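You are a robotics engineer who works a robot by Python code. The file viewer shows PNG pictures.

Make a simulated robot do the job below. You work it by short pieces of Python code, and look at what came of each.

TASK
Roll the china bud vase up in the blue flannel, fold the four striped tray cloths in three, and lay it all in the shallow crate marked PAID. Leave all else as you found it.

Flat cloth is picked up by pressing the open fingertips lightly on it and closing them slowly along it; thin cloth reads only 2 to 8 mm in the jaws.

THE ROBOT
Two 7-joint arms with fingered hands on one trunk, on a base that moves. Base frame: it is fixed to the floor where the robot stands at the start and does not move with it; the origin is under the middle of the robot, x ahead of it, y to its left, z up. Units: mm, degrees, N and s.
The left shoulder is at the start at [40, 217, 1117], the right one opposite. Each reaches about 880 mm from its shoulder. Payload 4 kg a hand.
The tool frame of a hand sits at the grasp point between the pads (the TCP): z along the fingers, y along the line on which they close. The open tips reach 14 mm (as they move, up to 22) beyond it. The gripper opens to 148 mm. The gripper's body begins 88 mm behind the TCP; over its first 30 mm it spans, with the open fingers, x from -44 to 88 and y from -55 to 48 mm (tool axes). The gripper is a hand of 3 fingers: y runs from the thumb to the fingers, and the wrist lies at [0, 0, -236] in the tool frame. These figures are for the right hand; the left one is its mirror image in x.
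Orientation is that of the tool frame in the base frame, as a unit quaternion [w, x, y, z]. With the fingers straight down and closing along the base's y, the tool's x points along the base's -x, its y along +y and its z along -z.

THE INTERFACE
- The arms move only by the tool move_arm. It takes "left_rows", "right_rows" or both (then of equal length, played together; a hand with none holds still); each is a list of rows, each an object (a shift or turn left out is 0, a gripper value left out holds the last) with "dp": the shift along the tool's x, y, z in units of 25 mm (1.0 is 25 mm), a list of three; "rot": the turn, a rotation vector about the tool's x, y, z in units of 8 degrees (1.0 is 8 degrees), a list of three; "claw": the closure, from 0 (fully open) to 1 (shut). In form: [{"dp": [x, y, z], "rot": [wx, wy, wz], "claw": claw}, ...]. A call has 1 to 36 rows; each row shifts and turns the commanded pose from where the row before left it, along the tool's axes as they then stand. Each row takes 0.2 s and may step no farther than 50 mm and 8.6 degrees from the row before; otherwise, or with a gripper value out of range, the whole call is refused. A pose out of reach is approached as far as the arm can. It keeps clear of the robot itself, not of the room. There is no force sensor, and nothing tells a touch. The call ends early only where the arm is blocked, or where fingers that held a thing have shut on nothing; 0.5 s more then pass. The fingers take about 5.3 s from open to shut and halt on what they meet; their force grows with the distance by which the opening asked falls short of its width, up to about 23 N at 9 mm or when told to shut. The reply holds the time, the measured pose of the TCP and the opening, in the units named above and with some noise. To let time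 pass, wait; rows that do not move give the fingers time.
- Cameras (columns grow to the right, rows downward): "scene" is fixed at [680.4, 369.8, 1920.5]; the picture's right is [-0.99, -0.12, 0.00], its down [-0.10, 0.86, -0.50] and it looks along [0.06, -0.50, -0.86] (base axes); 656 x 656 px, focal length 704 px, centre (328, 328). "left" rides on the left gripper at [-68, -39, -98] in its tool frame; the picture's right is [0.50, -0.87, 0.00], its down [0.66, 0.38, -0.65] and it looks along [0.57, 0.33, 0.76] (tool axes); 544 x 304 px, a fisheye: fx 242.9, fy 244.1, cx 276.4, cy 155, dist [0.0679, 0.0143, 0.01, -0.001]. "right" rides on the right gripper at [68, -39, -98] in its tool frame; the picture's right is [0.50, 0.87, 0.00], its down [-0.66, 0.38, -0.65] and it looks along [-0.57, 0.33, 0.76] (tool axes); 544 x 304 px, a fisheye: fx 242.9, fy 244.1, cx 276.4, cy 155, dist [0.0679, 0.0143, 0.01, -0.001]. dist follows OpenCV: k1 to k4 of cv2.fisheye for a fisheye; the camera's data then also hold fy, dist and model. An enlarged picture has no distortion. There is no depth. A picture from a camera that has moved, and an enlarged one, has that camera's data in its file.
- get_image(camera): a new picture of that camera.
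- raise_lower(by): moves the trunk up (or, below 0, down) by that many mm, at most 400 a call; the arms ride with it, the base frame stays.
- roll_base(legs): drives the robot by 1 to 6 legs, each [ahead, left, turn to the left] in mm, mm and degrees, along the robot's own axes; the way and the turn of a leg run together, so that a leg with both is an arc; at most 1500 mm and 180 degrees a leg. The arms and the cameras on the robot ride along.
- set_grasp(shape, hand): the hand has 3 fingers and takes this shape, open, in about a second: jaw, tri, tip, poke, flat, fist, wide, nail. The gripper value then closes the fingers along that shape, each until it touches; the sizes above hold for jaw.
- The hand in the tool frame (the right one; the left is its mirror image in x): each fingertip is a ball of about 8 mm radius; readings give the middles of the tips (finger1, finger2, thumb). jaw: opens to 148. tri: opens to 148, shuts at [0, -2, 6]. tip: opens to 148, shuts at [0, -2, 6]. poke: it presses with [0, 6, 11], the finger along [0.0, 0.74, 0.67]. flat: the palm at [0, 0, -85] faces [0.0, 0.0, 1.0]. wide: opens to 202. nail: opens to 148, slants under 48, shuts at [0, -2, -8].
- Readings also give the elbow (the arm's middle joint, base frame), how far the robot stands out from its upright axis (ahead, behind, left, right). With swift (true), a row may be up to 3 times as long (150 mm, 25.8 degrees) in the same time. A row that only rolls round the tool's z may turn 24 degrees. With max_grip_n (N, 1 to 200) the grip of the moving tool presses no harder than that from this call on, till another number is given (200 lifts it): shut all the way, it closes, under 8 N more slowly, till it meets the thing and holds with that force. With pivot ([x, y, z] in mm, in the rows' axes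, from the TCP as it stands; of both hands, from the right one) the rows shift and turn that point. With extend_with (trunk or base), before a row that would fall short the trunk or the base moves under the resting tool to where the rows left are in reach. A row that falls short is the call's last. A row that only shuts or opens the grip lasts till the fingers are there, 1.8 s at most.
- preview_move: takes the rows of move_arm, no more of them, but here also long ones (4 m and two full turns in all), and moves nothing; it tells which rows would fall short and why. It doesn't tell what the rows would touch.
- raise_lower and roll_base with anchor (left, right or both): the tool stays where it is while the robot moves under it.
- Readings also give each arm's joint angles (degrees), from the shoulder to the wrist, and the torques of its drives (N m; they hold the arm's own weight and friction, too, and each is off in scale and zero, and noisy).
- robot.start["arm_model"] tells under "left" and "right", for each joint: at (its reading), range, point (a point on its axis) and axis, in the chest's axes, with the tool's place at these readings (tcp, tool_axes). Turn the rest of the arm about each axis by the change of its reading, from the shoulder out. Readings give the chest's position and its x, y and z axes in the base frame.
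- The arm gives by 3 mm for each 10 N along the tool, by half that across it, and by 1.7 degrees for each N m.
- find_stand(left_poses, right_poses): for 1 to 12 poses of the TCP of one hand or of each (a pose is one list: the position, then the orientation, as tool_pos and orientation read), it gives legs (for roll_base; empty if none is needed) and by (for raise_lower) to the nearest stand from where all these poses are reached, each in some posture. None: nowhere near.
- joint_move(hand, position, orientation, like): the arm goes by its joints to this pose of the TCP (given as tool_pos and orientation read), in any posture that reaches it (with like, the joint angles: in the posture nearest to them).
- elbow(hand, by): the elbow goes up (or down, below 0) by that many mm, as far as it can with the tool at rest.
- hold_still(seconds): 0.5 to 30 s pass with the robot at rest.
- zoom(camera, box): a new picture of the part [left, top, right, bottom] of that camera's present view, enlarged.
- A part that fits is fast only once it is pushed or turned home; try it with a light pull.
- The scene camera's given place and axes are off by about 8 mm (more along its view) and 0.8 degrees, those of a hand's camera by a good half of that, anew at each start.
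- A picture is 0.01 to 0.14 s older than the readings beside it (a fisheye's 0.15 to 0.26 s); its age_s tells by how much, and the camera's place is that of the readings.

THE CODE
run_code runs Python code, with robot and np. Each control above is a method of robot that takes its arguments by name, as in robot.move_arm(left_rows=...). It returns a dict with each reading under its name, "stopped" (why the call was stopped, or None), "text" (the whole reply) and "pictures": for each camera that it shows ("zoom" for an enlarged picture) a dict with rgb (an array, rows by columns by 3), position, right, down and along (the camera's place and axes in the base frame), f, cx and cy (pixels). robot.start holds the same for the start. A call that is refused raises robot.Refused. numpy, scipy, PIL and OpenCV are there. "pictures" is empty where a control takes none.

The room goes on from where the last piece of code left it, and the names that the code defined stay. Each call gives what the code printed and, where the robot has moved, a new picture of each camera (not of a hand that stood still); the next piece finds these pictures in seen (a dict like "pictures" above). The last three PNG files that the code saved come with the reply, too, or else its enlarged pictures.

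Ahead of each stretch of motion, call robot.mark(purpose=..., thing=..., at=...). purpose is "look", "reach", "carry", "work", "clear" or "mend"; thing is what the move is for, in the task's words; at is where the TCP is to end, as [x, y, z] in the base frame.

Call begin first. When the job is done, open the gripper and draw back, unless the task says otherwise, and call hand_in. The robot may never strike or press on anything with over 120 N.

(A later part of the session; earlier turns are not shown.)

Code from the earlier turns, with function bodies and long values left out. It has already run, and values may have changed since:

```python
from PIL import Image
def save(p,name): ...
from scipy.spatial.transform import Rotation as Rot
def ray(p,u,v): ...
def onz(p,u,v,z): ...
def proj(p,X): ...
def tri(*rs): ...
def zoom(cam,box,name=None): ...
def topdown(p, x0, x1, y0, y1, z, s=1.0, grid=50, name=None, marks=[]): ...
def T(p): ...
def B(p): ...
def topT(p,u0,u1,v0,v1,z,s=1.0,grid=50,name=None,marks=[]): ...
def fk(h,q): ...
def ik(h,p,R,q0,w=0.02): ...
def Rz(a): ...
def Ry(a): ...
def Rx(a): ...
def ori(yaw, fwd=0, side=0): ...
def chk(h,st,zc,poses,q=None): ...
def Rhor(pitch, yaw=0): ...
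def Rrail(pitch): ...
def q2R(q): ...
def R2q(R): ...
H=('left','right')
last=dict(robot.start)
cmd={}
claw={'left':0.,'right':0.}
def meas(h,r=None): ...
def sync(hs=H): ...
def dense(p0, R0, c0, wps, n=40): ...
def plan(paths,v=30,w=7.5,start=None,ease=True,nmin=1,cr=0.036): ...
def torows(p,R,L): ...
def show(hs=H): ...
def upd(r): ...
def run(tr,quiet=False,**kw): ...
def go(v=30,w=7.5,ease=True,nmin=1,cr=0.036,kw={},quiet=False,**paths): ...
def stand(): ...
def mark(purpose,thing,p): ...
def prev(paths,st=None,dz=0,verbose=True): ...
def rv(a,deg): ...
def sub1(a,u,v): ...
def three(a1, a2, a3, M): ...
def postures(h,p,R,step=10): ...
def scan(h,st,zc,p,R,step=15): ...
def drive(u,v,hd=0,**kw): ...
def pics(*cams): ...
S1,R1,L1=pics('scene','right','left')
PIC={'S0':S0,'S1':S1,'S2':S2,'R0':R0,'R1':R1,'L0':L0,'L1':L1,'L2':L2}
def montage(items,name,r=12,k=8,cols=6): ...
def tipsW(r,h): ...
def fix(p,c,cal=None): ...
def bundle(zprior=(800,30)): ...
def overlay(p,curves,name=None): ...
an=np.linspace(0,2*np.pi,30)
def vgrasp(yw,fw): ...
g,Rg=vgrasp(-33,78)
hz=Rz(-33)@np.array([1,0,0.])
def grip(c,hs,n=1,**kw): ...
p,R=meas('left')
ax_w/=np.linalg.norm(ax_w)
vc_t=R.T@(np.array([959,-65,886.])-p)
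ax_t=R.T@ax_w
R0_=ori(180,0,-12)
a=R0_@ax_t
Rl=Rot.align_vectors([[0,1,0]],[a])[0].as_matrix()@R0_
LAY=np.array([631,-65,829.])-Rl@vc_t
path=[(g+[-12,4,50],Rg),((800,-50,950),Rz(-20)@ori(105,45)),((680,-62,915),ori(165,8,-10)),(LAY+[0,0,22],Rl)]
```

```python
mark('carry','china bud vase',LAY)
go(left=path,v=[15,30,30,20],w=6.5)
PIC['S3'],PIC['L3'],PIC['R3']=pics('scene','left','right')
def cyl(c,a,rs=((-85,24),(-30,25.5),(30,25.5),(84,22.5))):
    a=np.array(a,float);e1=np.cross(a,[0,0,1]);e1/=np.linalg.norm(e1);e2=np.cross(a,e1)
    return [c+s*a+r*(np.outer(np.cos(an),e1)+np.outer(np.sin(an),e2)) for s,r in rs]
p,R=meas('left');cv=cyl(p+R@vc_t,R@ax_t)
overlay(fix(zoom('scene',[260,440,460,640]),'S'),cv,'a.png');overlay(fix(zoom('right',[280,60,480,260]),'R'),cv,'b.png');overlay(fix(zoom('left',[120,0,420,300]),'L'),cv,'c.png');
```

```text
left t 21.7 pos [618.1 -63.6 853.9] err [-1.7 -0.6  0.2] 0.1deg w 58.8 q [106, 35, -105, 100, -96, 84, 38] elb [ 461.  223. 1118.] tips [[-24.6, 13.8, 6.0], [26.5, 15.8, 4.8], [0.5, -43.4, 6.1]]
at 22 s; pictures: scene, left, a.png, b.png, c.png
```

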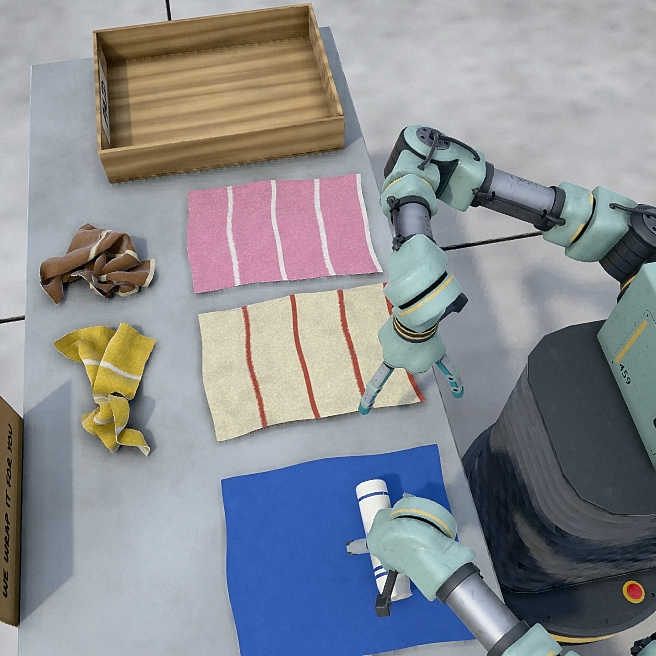

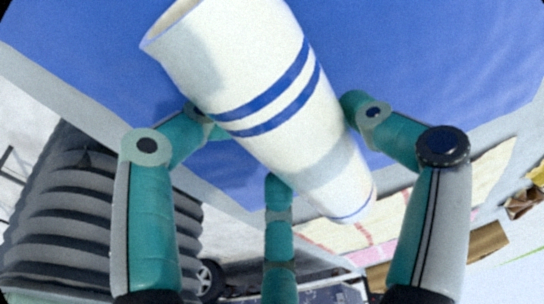

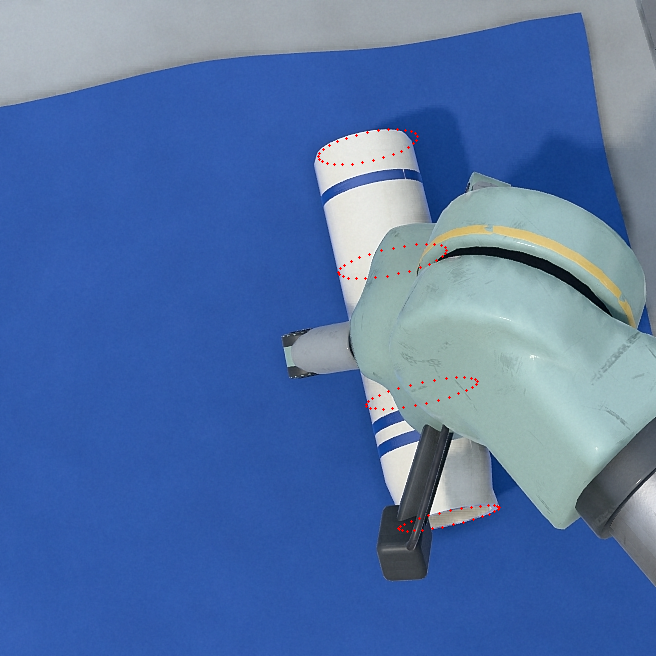

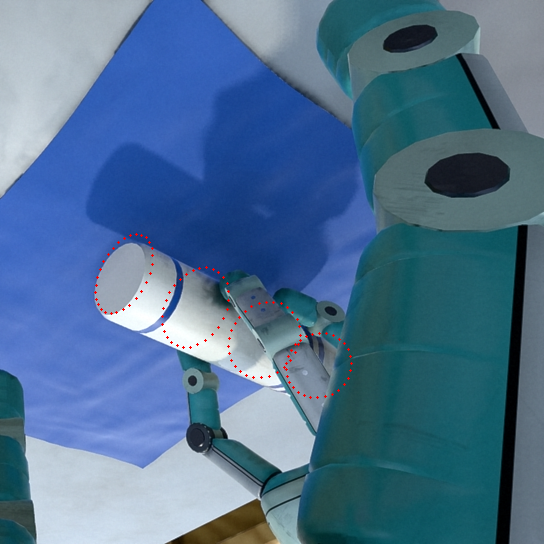

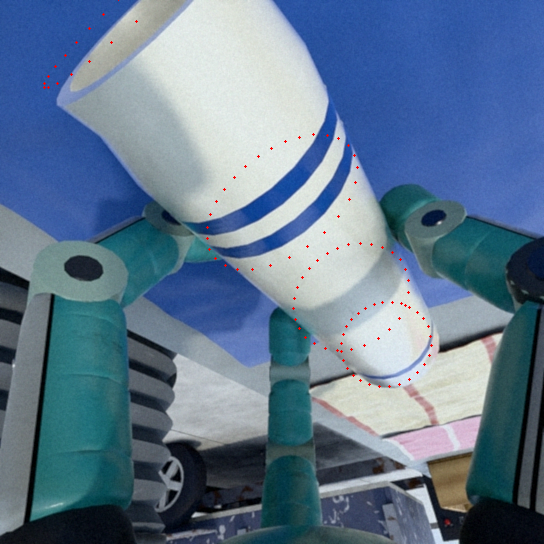

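```python
mark('carry','china bud vase',LAY)
go(left=[(LAY+[0,0,-2.0],Rl)],v=6)
mark('clear','china bud vase',LAY)
run({'left':[(*cmd['left'],c) for c in(0.62,0.55,0.48,0.42,0.36)]})
zoom('right',[280,60,480,260],'a.png');print(last['left_joint torques'])
```

```text
left t 23.3 pos [618.8 -63.9 829.9] err [-1.  -0.9  0.2] 0.1deg w 58.8 q [104, 34, -106, 101, -98, 81, 39] elb [ 465.  223. 1104.] tips [[-24.6, 13.8, 6.0], [26.5, 15.8, 4.8], [0.5, -43.4, 6.1]]
left t 25.7 pos [618.7 -63.9 830.5] err [-1.1 -0.9  0.8] 0.1deg w 92.4 q [104, 35, -106, 101, -98, 81, 39] elb [ 465.  223. 1104.] tips [[-48.1, 27.4, 5.9], [47.3, 28.1, 4.9], [0.2, -54.9, 6.3]]
[17.7, -1.38, 6.92, -1.6, 0.11, -0.19, 0.08]
at 26 s; pictures: scene, left, a.png
```

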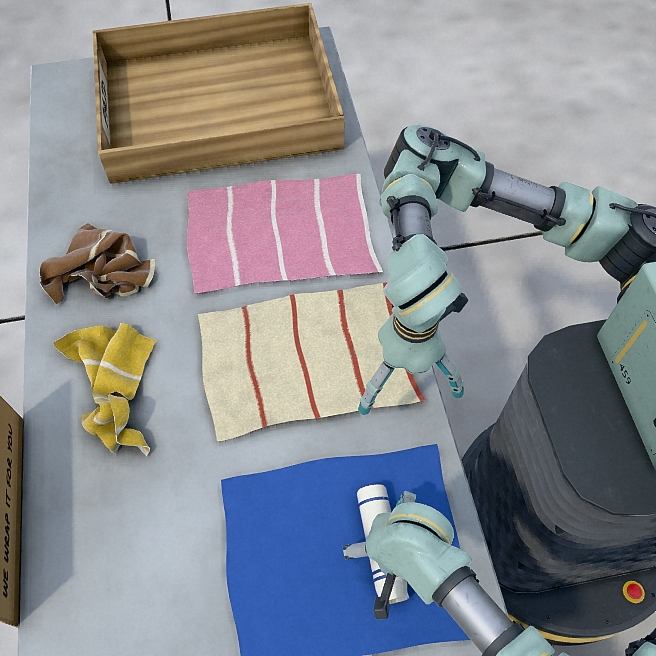

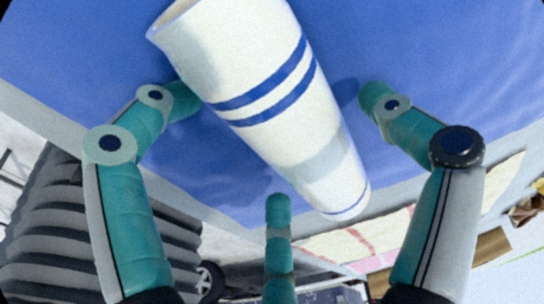

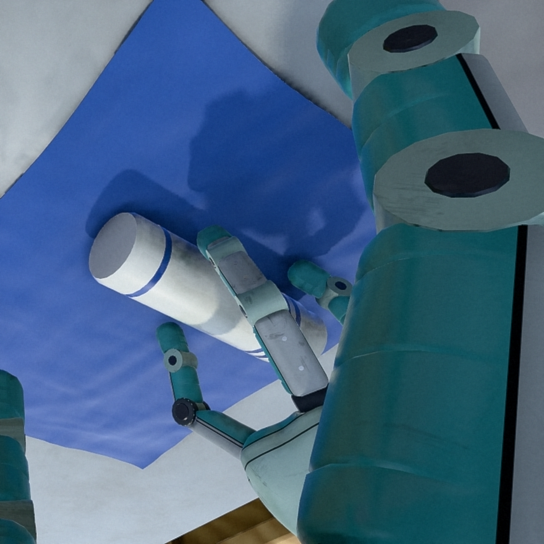

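```python
def cl(r): return 1-(r-8)/74
r0=35
gl=np.array([503,-65+112,816.]);gr=np.array([503,-65-112,816.])
up=np.array([0,0,1.])
paths=dict(left=[(LAY+[0,9,48],Rl,0.36),((560,10,885),ori(150,0,-4),0.5),(gl+22*up,ori(120),cl(r0))],
 right=[((550,-265,950),ori(130),0.2),((525,-220,900),ori(195),0.45),(gr+22*up,ori(240),cl(r0))])
prev(paths)
mark('reach','blue flannel',gl)
go(**paths,v=25,w=8)
PIC['S4'],PIC['L4'],PIC['R4']=pics('scene','left','right')
topT(fix(S1,'S'),440,920,-300,180,803,s=1.6,name='a.png');
```

```text
every row is in reach
left t 31.4 pos [502.   46.9 838.1] err [-1.  -0.1  0.1] 0.1deg w 54.2 q [117, 49, -117, 128, -106, 89, -12] elb [ 393.  295. 1144.] tips [[-30.2, 16.3, 5.1], [29.5, 17.6, 6.6], [0.0, -34.9, 6.7]]
right t 31.4 pos [ 502.2 -177.3  837.5] err [-0.8 -0.3 -0.5] 0.3deg w 53.5 q [101, 14, -96, 114, -112, 100, 8] elb [ 512. -455. 1105.] tips [[30.5, 17.3, 6.1], [-30.4, 17.7, 5.9], [1.1, -35.1, 6.7]]
at 31 s; pictures: scene, right, left, a.png
```

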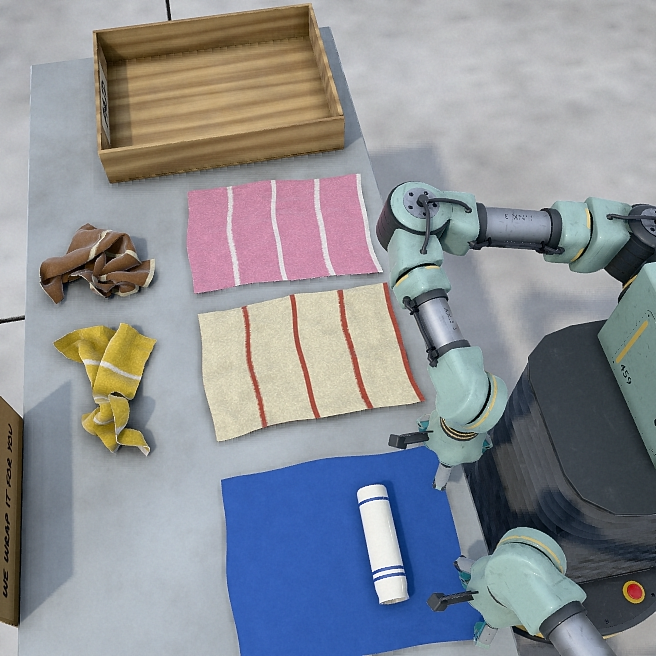

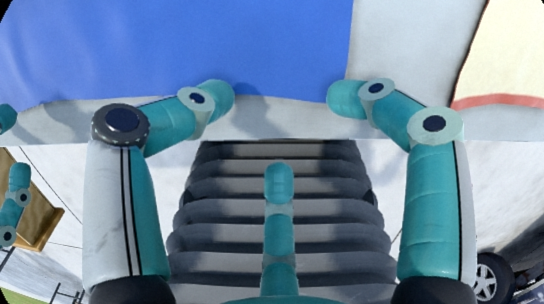

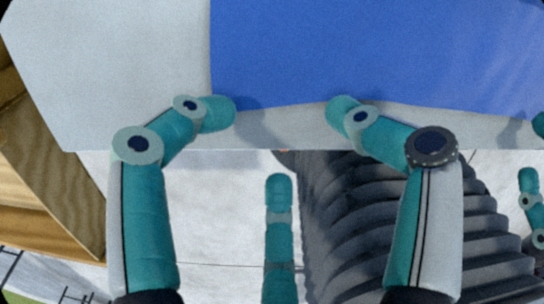

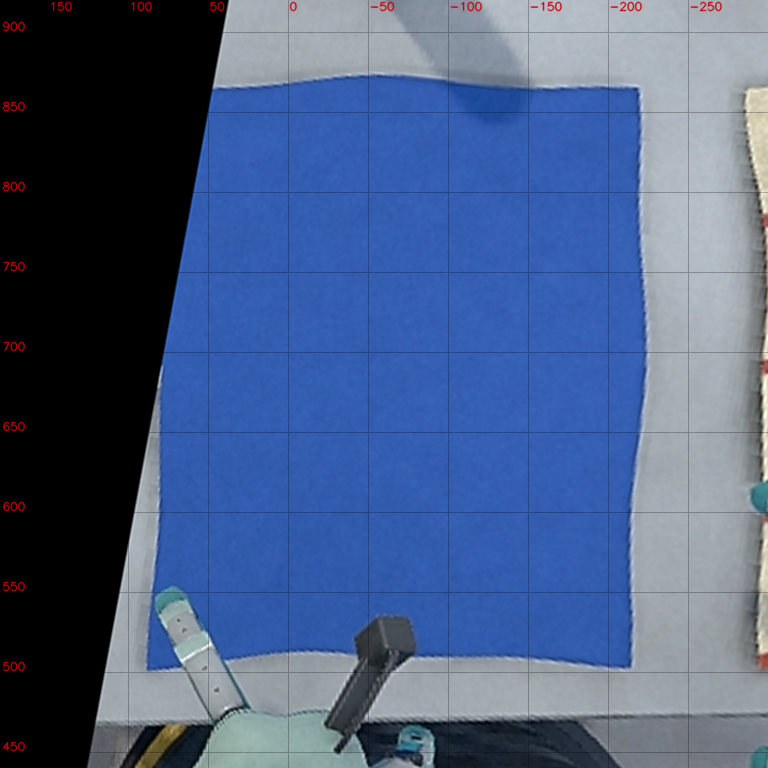

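```python
gl=np.array([508,44,817.]);gr=np.array([507,-172,817.])
mark('reach','blue flannel',gl)
go(left=[(gl,)],right=[(gr,)],v=7)
for h in H: print(last[h+'_joint torques'])
L,R=pics('left','right');PIC['L5'],PIC['R5']=L,R
a=topT(fix(L,'L'),460,580,-30,120,802,s=4,grid=20);b=topT(fix(R,'R'),460,580,-240,-90,802,s=4,grid=20);Image.fromarray(np.hstack([a,b])).save('a.png')
```

```text
left t 33.0 pos [507.   43.9 816.9] err [-1.  -0.1 -0.1] 0.1deg w 54.2 q [114, 48, -117, 127, -108, 87, -11] elb [ 403.  292. 1132.] tips [[-30.2, 16.3, 5.1], [29.5, 17.6, 6.6], [0.0, -34.9, 6.7]]
right t 33.0 pos [ 506.3 -172.1  816.9] err [-0.7 -0.1 -0.1] 0.3deg w 53.5 q [99, 13, -97, 113, -114, 98, 9] elb [ 514. -450. 1091.] tips [[30.5, 17.3, 6.1], [-30.4, 17.7, 5.9], [1.1, -35.1, 6.7]]
[13.34, -3.35, 6.16, -0.78, -0.05, -0.13, 0.05]
[15.55, -0.26, 7.71, -0.25, 0.07, 0.12, 0.27]
at 33 s; pictures: scene, right, left, a.png
```

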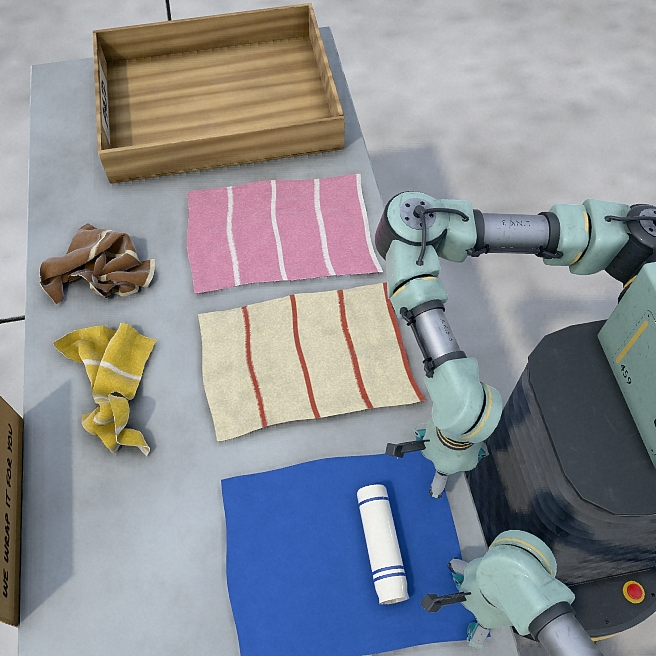

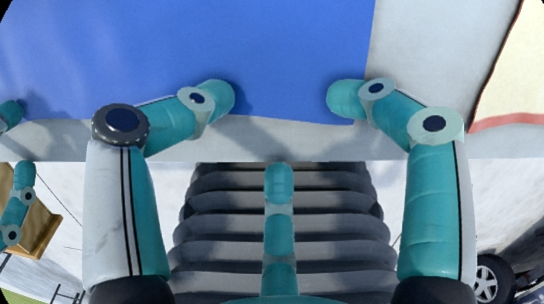

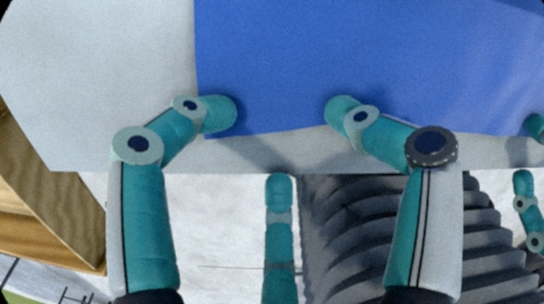

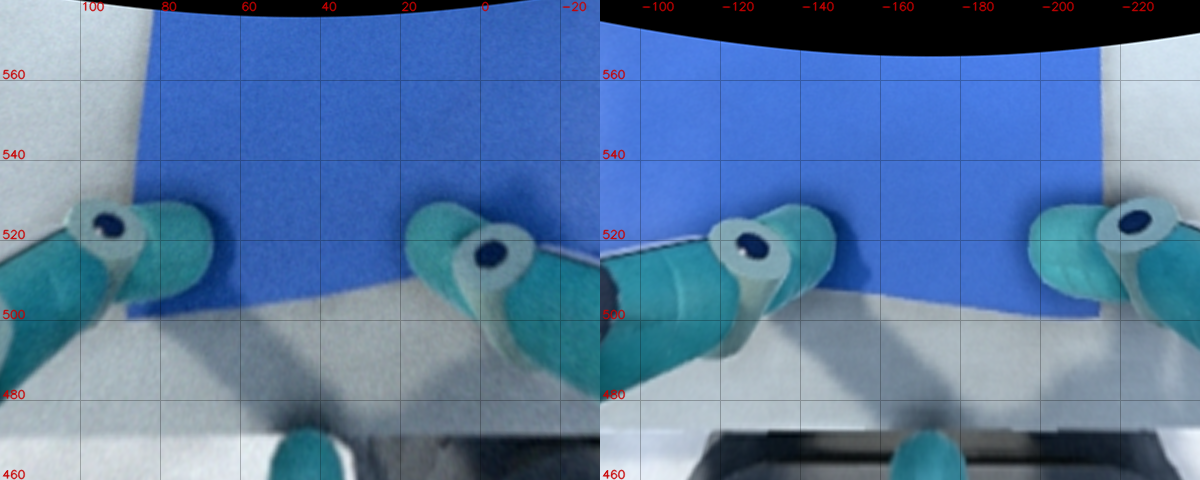

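```python
for z in(814.5,813):
    gl[2]=gr[2]=z
    go(left=[(gl,)],right=[(gr,)],v=7)
    for h in H: print(last[h+'_joint torques'])
    if all(meas(h)[0][2]-z>0.8 for h in H): break
```

```text
left t 33.7 pos [506.7  43.9 815.2] err [-1.3 -0.1  0.7] 0.3deg w 54.2 q [114, 48, -118, 127, -109, 87, -11] elb [ 403.  292. 1131.] tips [[-30.2, 16.3, 5.1], [29.5, 17.6, 6.6], [0.0, -34.9, 6.7]]
right t 33.7 pos [ 506.1 -172.   815.9] err [-0.9  0.   1.4] 0.4deg w 53.5 q [99, 13, -97, 113, -114, 98, 9] elb [ 515. -449. 1091.] tips [[30.5, 17.3, 6.1], [-30.4, 17.7, 5.9], [1.1, -35.1, 6.7]]
[12.73, -2.91, 4.58, -0.45, -0.03, -0.19, 0.1]
[14.36, -0.76, 6.65, 0.1, 0.13, 0.02, 0.34]
left t 34.6 pos [507.1  43.4 815. ] err [-0.9 -0.6  2. ] 0.1deg w 54.6 q [114, 48, -118, 127, -109, 87, -11] elb [ 404.  291. 1130.] tips [[-30.1, 17.7, 6.4], [30.2, 18.2, 6.3], [0.0, -34.9, 6.7]]
right t 34.6 pos [ 505.8 -171.7  814.8] err [-1.2  0.3  1.8] 0.4deg w 55.6 q [99, 13, -98, 113, -114, 98, 9] elb [ 515. -449. 1090.] tips [[30.1, 17.3, 4.7], [-30.3, 17.6, 4.3], [0.2, -35.4, 4.8]]
[12.14, -3.08, 3.82, -0.85, 0.02, -0.14, -0.05]
[13.17, 0.04, 5.51, 0.5, 0.22, 0.28, 0.31]
at 35 s; pictures: scene
```

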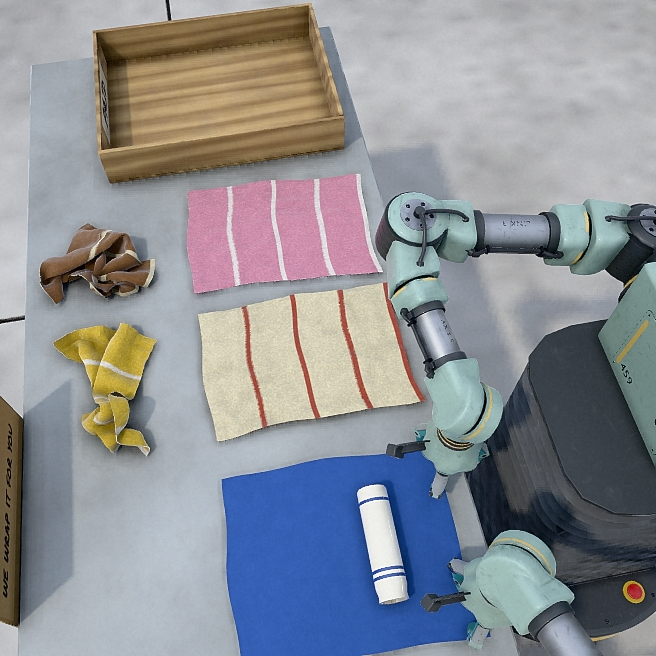

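```python
mark('reach','blue flannel',gl+[10,-10,0])
go(left=[(gl+[6,-6,0.5],None,cl(20))],right=[(gr+[6,6,0.5],None,cl(20))],cr=0.03,ease=False,kw=dict(max_grip_n=200))
def hands(name='a.png',box=(176,50,376,220)):
    ims=[np.array(zoom(h,box)['rgb']) for h in H];Image.fromarray(np.hstack(ims).astype('uint8')).save(name)
hands('a.png')
go(left=[(gl+[10,-10,0.5],None,1)],right=[(gr+[10,10,0.5],None,1)],cr=0.03,ease=False)
hands('b.png')
```

```text
left t 36.7 pos [512.6  37.4 815. ] err [-1.4 -0.6  1.5] 0.1deg w 36.8 q [113, 47, -117, 126, -108, 87, -11] elb [ 409.  287. 1130.] tips [[-17.1, 9.5, 5.0], [18.0, 10.1, 6.3], [0.3, -33.4, 5.5]]
right t 36.7 pos [ 512.4 -165.4  815.4] err [-0.6  0.6  1.9] 0.4deg w 32.5 q [99, 13, -98, 111, -114, 98, 8] elb [ 516. -444. 1090.] tips [[16.9, 10.0, 6.6], [-17.8, 10.2, 6.1], [0.4, -28.7, 5.9]]
left t 39.9 pos [516.8  33.7 813.1] err [-1.2 -0.3 -0.4] 0.1deg w 12.2 q [112, 46, -117, 125, -108, 87, -10] elb [ 413.  282. 1130.] tips [[-5.2, 2.1, 2.7], [5.8, 3.2, 3.7], [-0.3, -11.1, 2.7]]
right t 39.9 pos [ 515.8 -161.9  813.3] err [-1.2  0.1 -0.2] 0.1deg w 12.9 q [99, 12, -98, 110, -114, 98, 7] elb [ 517. -439. 1089.] tips [[5.5, 2.0, 2.7], [-4.7, 2.0, 3.2], [0.3, -11.7, 3.8]]
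at 41 s; pictures: scene, right, left, a.png, b.png
```

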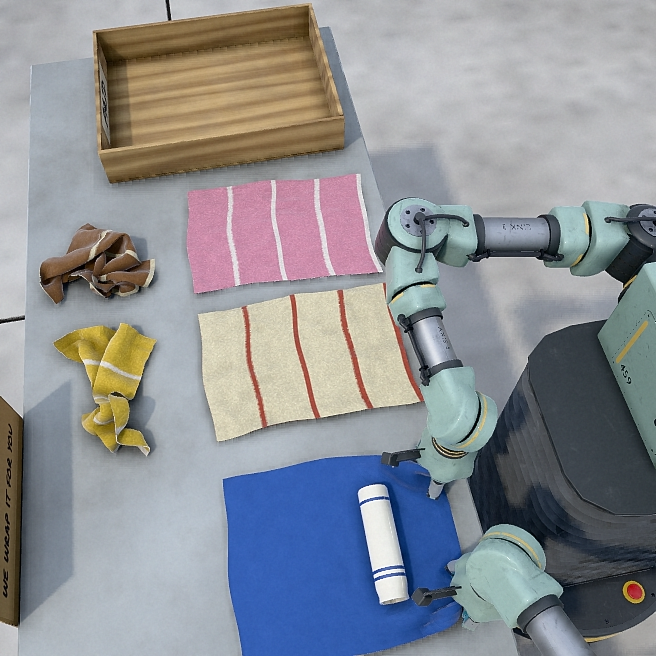

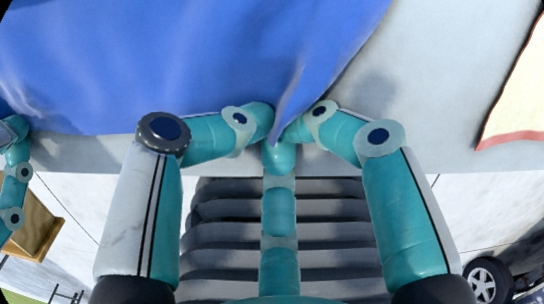

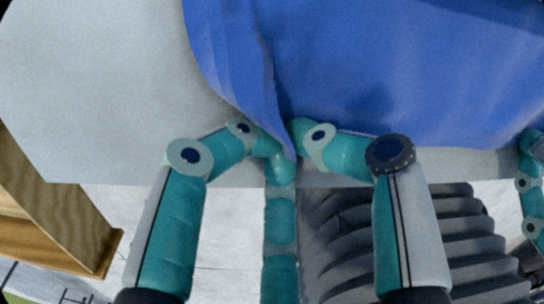

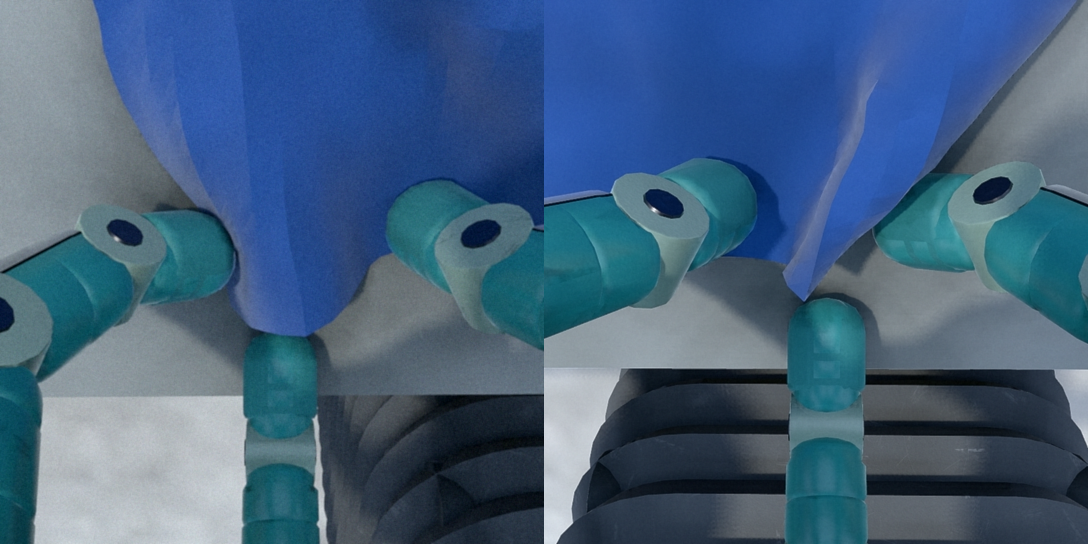

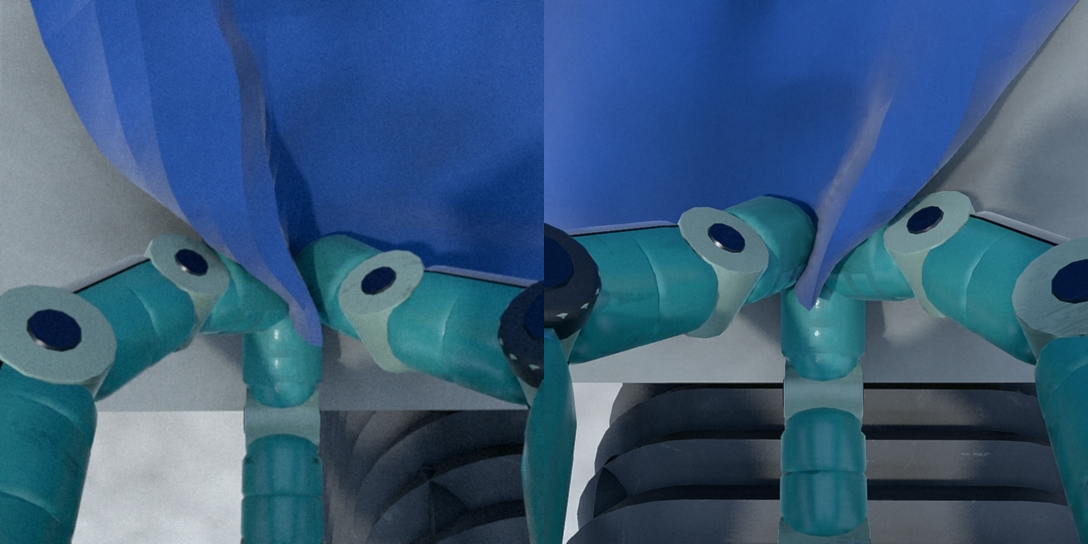

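```python
S=fix(PIC['S4'],'S');print([T(onz(S,u,v,826)) for u,v in[(371.5,484),(395,600)]])
VL,VR=34,-162
def two(pts,yl=120,yr=240):
    return dict(left=[((u,VL,z),ori(yl,f)) for u,z,f in pts],right=[((u,VR,z),ori(yr,f)) for u,z,f in pts])
mark('work','blue flannel',(703,VL,834))
go(**two([(528,845,0),(556,878,-4),(606,900,-10)]),v=14)
zoom('scene',[280,400,540,656],'a.png');
```

```text
[array([ 627. , -159.4,  826. ]), array([629.7,  17.4, 826. ])]
left t 43.6 pos [604.7  33.2 899.7] err [-1.3 -0.8 -0.3] 0.3deg w 12.2 q [118, 34, -118, 92, -92, 104, -44] elb [ 440.  224. 1176.] tips [[-5.2, 2.2, 2.8], [5.8, 3.2, 3.7], [-0.3, -11.1, 2.7]]
right t 43.6 pos [ 604.7 -161.9  900. ] err [-1.3  0.1  0. ] 0.1deg w 12.6 q [107, 7, -99, 77, -99, 110, -28] elb [ 508. -409. 1140.] tips [[5.5, 2.0, 2.7], [-5.8, 1.9, 2.4], [-0.4, -10.6, 3.2]]
at 44 s; pictures: scene, right, left, a.png
```

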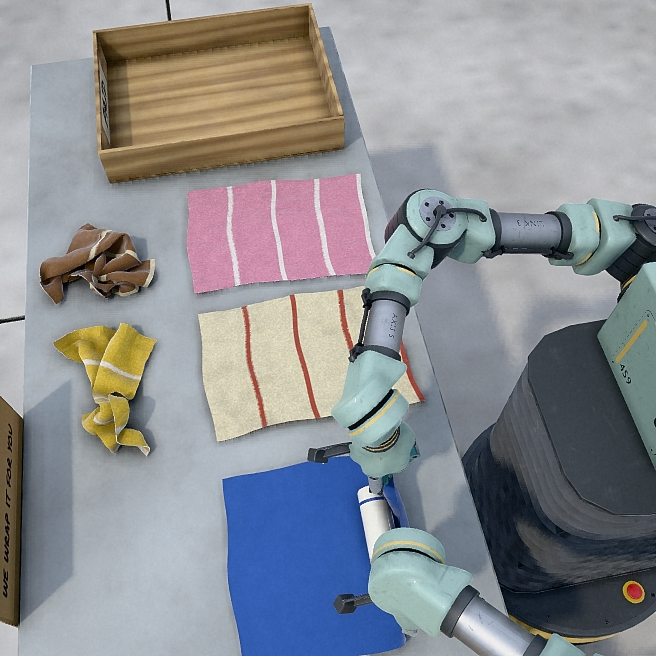

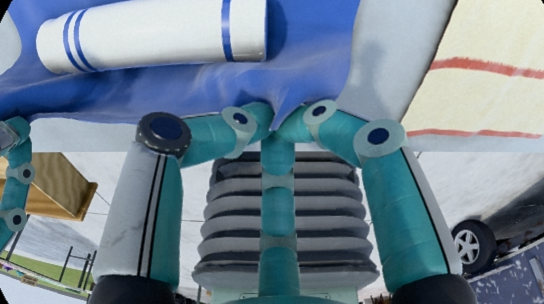

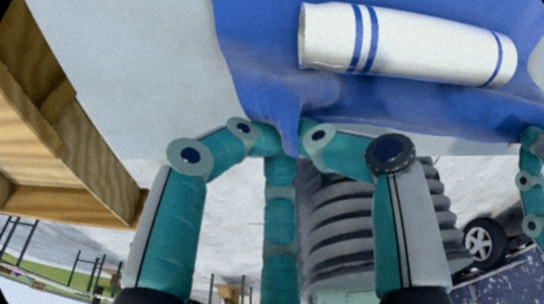

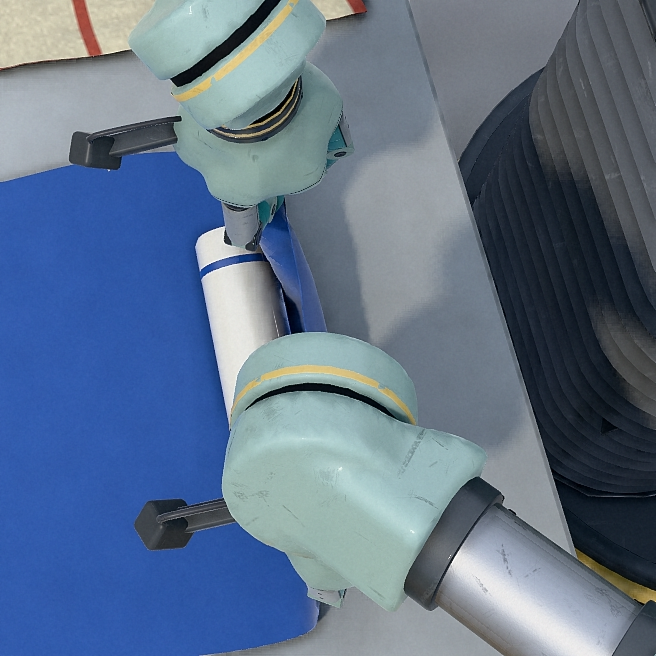

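```python
VL,VR=28,-168
for f in(-18,-14,-10):
    P=two([(648,890,-10),(682,868,f),(702,845,f),(708,830,f)])
    t=prev(P)
    if 'every row' in t: break
if 'every row' in t:
    go(**P,v=[14,11,9,8])
    zoom('scene',[260,420,496,656],'a.png');hands('b.png',(72,0,472,304))
```

```text
right hand would fall short: row 3, 4 (row 3: the arm is stretched; short by 19.0 mm and 0.0 degrees; no clear posture reaches the last pose from here; it does with the base 100.0 mm ahead and 0.0 to the left; it does with the tool turned by [28.0, -7.0, -8.0] degrees about the base axes; with extend_with the robot looks for a place from which the rows are in reach)
every row is in reach
left t 47.6 pos [706.7  26.7 829.6] err [-1.3 -1.3 -0.4] 0.1deg w 12.2 q [104, 18, -122, 54, -90, 108, -68] elb [ 503.  130. 1111.] tips [[-5.2, 2.2, 2.8], [5.8, 3.2, 3.7], [-0.3, -11.1, 2.7]]
right t 47.6 pos [ 709.2 -166.2  830.9] err [1.2 1.8 0.9] 0.1deg w 12.6 q [95, -14, -113, 16, -102, 125, -75] elb [ 503. -277. 1059.] tips [[5.5, 2.0, 2.7], [-5.8, 1.9, 2.4], [-0.4, -10.6, 3.2]]
at 48 s; pictures: scene, right, left, a.png, b.png
```

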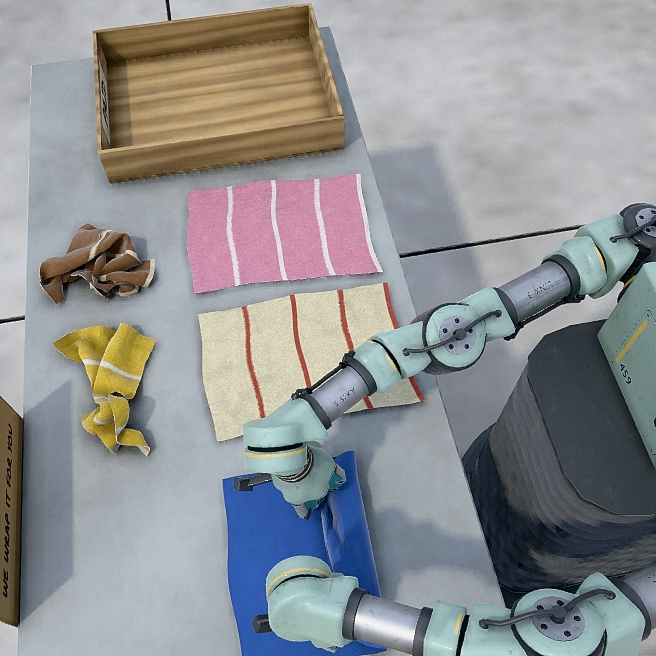

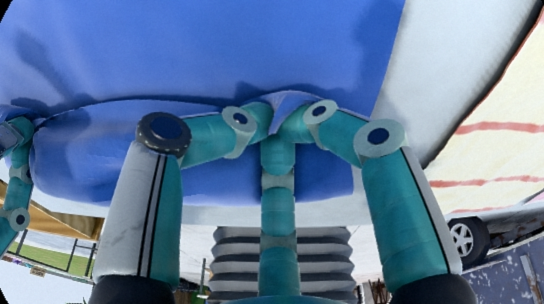

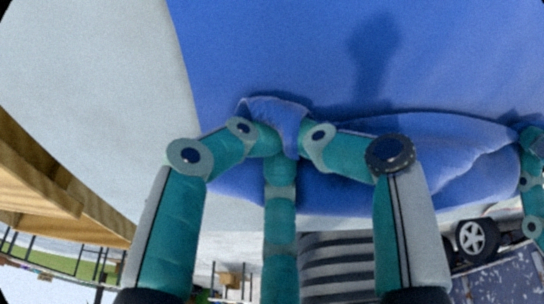

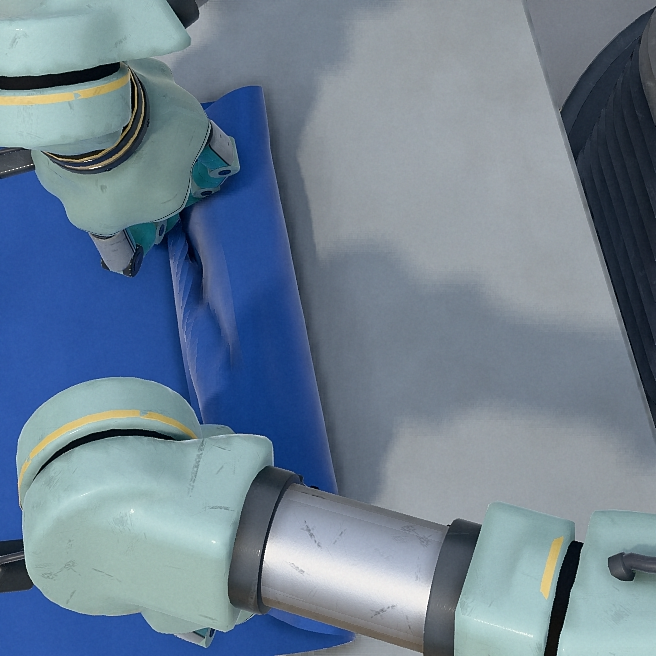

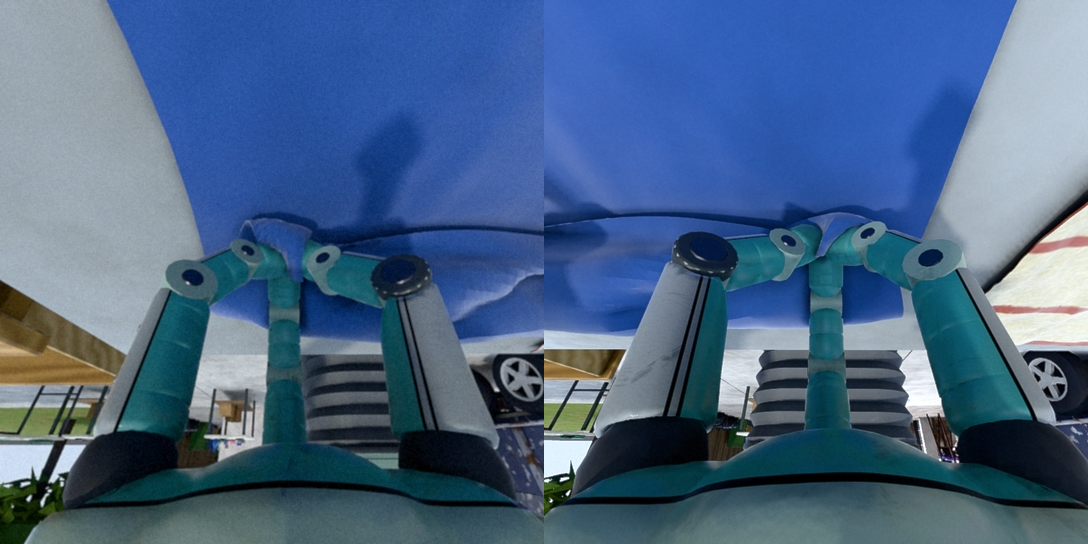

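```python
mark('clear','blue flannel',(708,VL,850))
go(left=[(None,None,cl(22))],right=[(None,None,cl(22))],ease=False,quiet=True)
go(left=[((712,VL+6,868),ori(120,-8),cl(26))],right=[((710,VR-8,868),ori(240,-8),cl(26))],v=10)
hands('b.png',(72,0,472,304))
```

```text
left t 52.8 pos [710.9  32.7 868.6] err [-1.1 -1.3  0.6] 0.4deg w 34.6 q [110, 22, -120, 61, -92, 105, -62] elb [ 488.  153. 1140.] tips [[-21.2, 12.7, 6.3], [21.9, 12.9, 6.3], [0.1, -25.9, 6.3]]
right t 52.8 pos [ 708.9 -175.9  868.1] err [-1.1  0.1  0.1] 0.3deg w 33.9 q [104, -4, -111, 42, -96, 112, -55] elb [ 511. -342. 1112.] tips [[23.0, 12.6, 6.0], [-21.6, 12.8, 6.0], [0.3, -26.1, 5.5]]
at 53 s; pictures: scene, right, left, b.png
```

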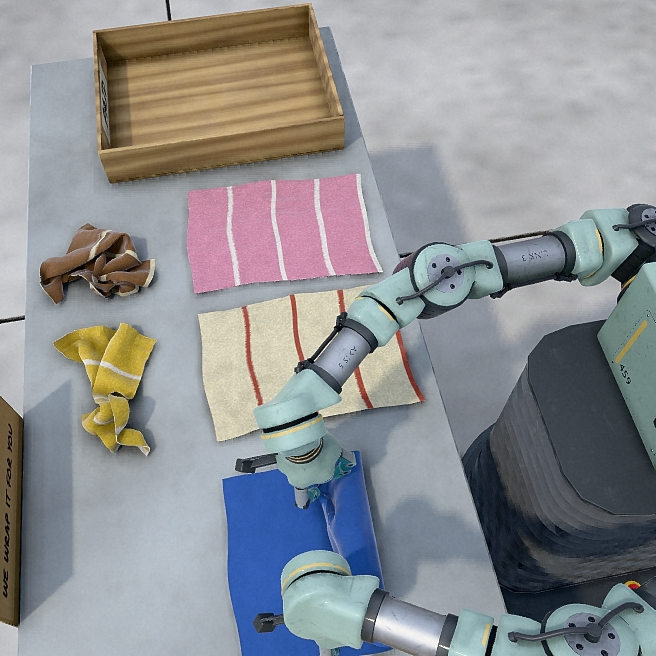

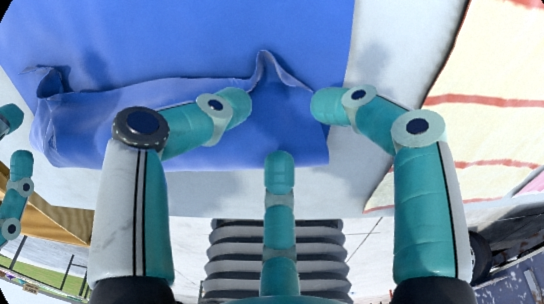

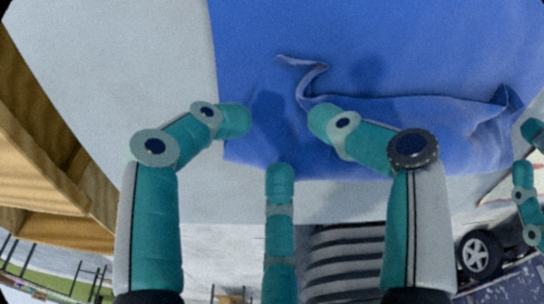

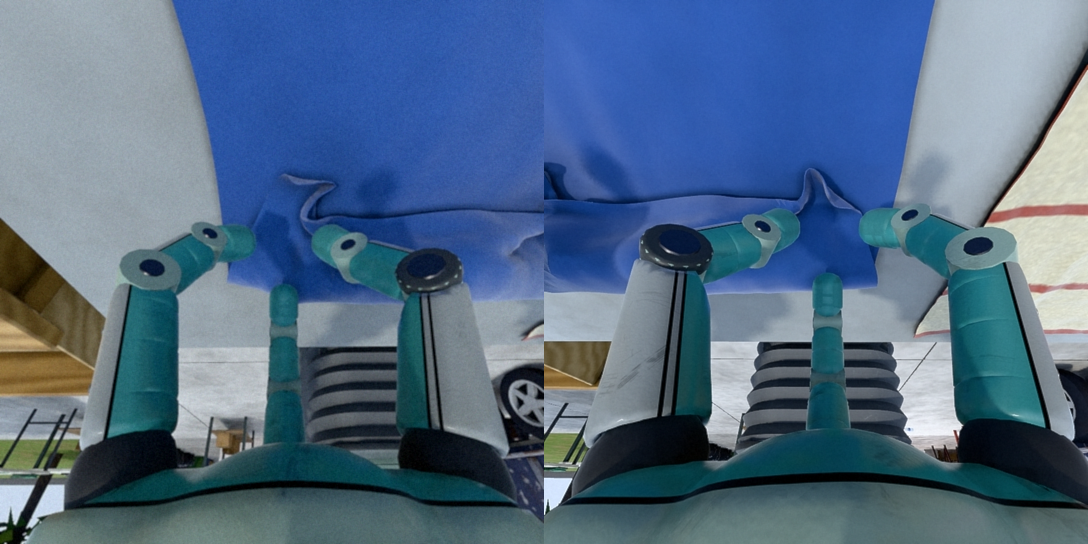

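```python
P=dict(left=[((690,10,925),ori(140,8)),((625,-71,930),ori(180,50))],right=[((700,-230,910),ori(215,0)),((690,-340,900),ori(150,0,12))])
t=prev({'left':P['left']+[((640,-71,880),ori(180,55)),((780,-71,850),ori(180,55)),((950,-71,850),ori(180,55))],'right':P['right']+[(None,)]*3})
mark('reach','blue flannel',(625,-71,930))
go(**P,v=25)
r=robot.set_grasp(shape='flat',hand='left');upd(r);claw['left']=0;show(['left'])
PIC['S6'],PIC['R6']=pics('scene','right')
zoom('scene',[260,420,496,656],'a.png');zoom('right',[130,0,430,300],'b.png');
```

```text
left hand would fall short: row 3 (row 3: joint 3, 5 at its end (1 is at the shoulder); short by 10.0 mm and 1.0 degrees; another posture of the arm reaches the last pose; with extend_with the robot looks for a place from which the rows are in reach)
left t 57.0 pos [623.6 -71.8 930.4] err [-1.4 -0.8  0.4] 0.4deg w 35.0 q [118, 29, -112, 136, -158, 99, 84] elb [ 454.  190. 1186.] tips [[-21.2, 12.7, 6.3], [21.9, 12.9, 6.3], [0.1, -25.9, 6.3]]
right t 57.0 pos [ 688.8 -340.1  900.3] err [-1.2 -0.1  0.3] 0.3deg w 33.9 q [106, 33, -100, 79, -99, 99, 45] elb [ 469. -567. 1122.] tips [[23.0, 12.6, 6.0], [-21.6, 12.8, 6.0], [0.3, -26.1, 5.5]]
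left t 57.9 pos [623.7 -72.2 930.4] err [-1.3 -1.2  0.4] 0.4deg w 142.1 q [118, 28, -112, 136, -158, 99, 84] elb [ 455.  189. 1186.] tips [[-14.1, 12.4, 13.9], [17.1, 8.5, 15.5], [-0.2, 32.0, -8.8]]
at 58 s; pictures: scene, right, left, a.png, b.png
```

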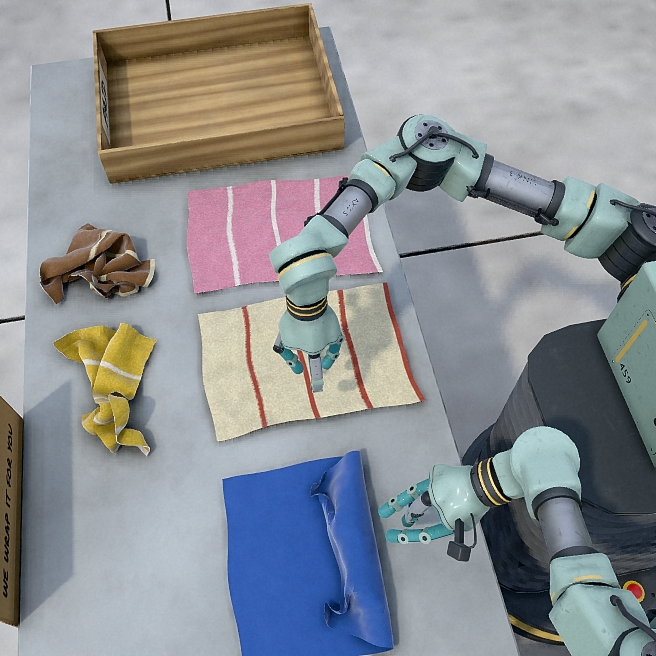

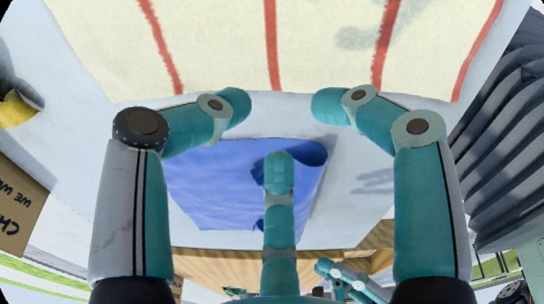

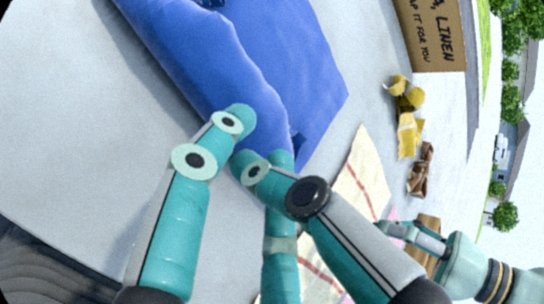

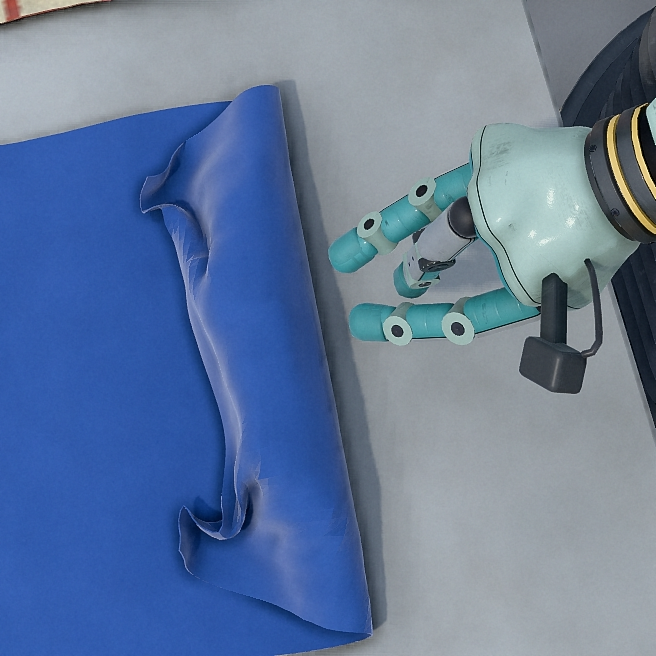

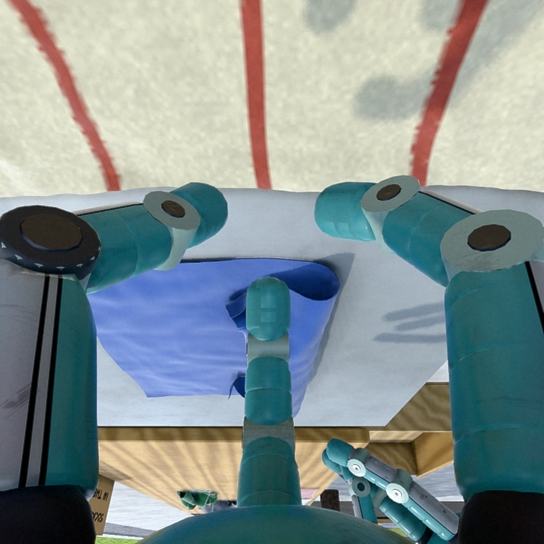

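```python
def toolray(h,u,v):
    p=fix(PIC['R0' if h=='right' else 'L0'],h[0].upper());o,d=ray(p,u,v)
    R=q2R(robot.start[h+'_orientation']);return R.T@(o-robot.start[h+'_tool_pos']),R.T@d
def knuckle(u,v,off):
    o,d=toolray('right',u,v);return o+d*(off-o[0])/d[0]
for r_,k1,k2 in[(82,(97,119),(116,64)),(35,(122,119),(197,97)),(26,(140,122),(211,104)),(11,(165,128),(239,118))]:
    print(r_,knuckle(*k1,12.5),knuckle(*k2,10.5))
LF=pics('left')[0];PIC['L6']=LF
topT(fix(PIC['S6'],'S'),580,900,-260,120,828,s=2.4,grid=20,name='a.png');zl=zoom('left',[90,0,370,230],'b.png')
```

```text
82 [ 12.5 -64.  -52.3] [ 10.5 -75.8 -21.1]
35 [ 12.5 -58.4 -48.4] [ 10.5 -42.9 -19.2]
26 [ 12.5 -53.7 -46.6] [ 10.5 -37.  -19.6]
11 [ 12.5 -46.6 -44.7] [ 10.5 -25.  -20.3]
at 58 s; pictures: a.png, b.png
```

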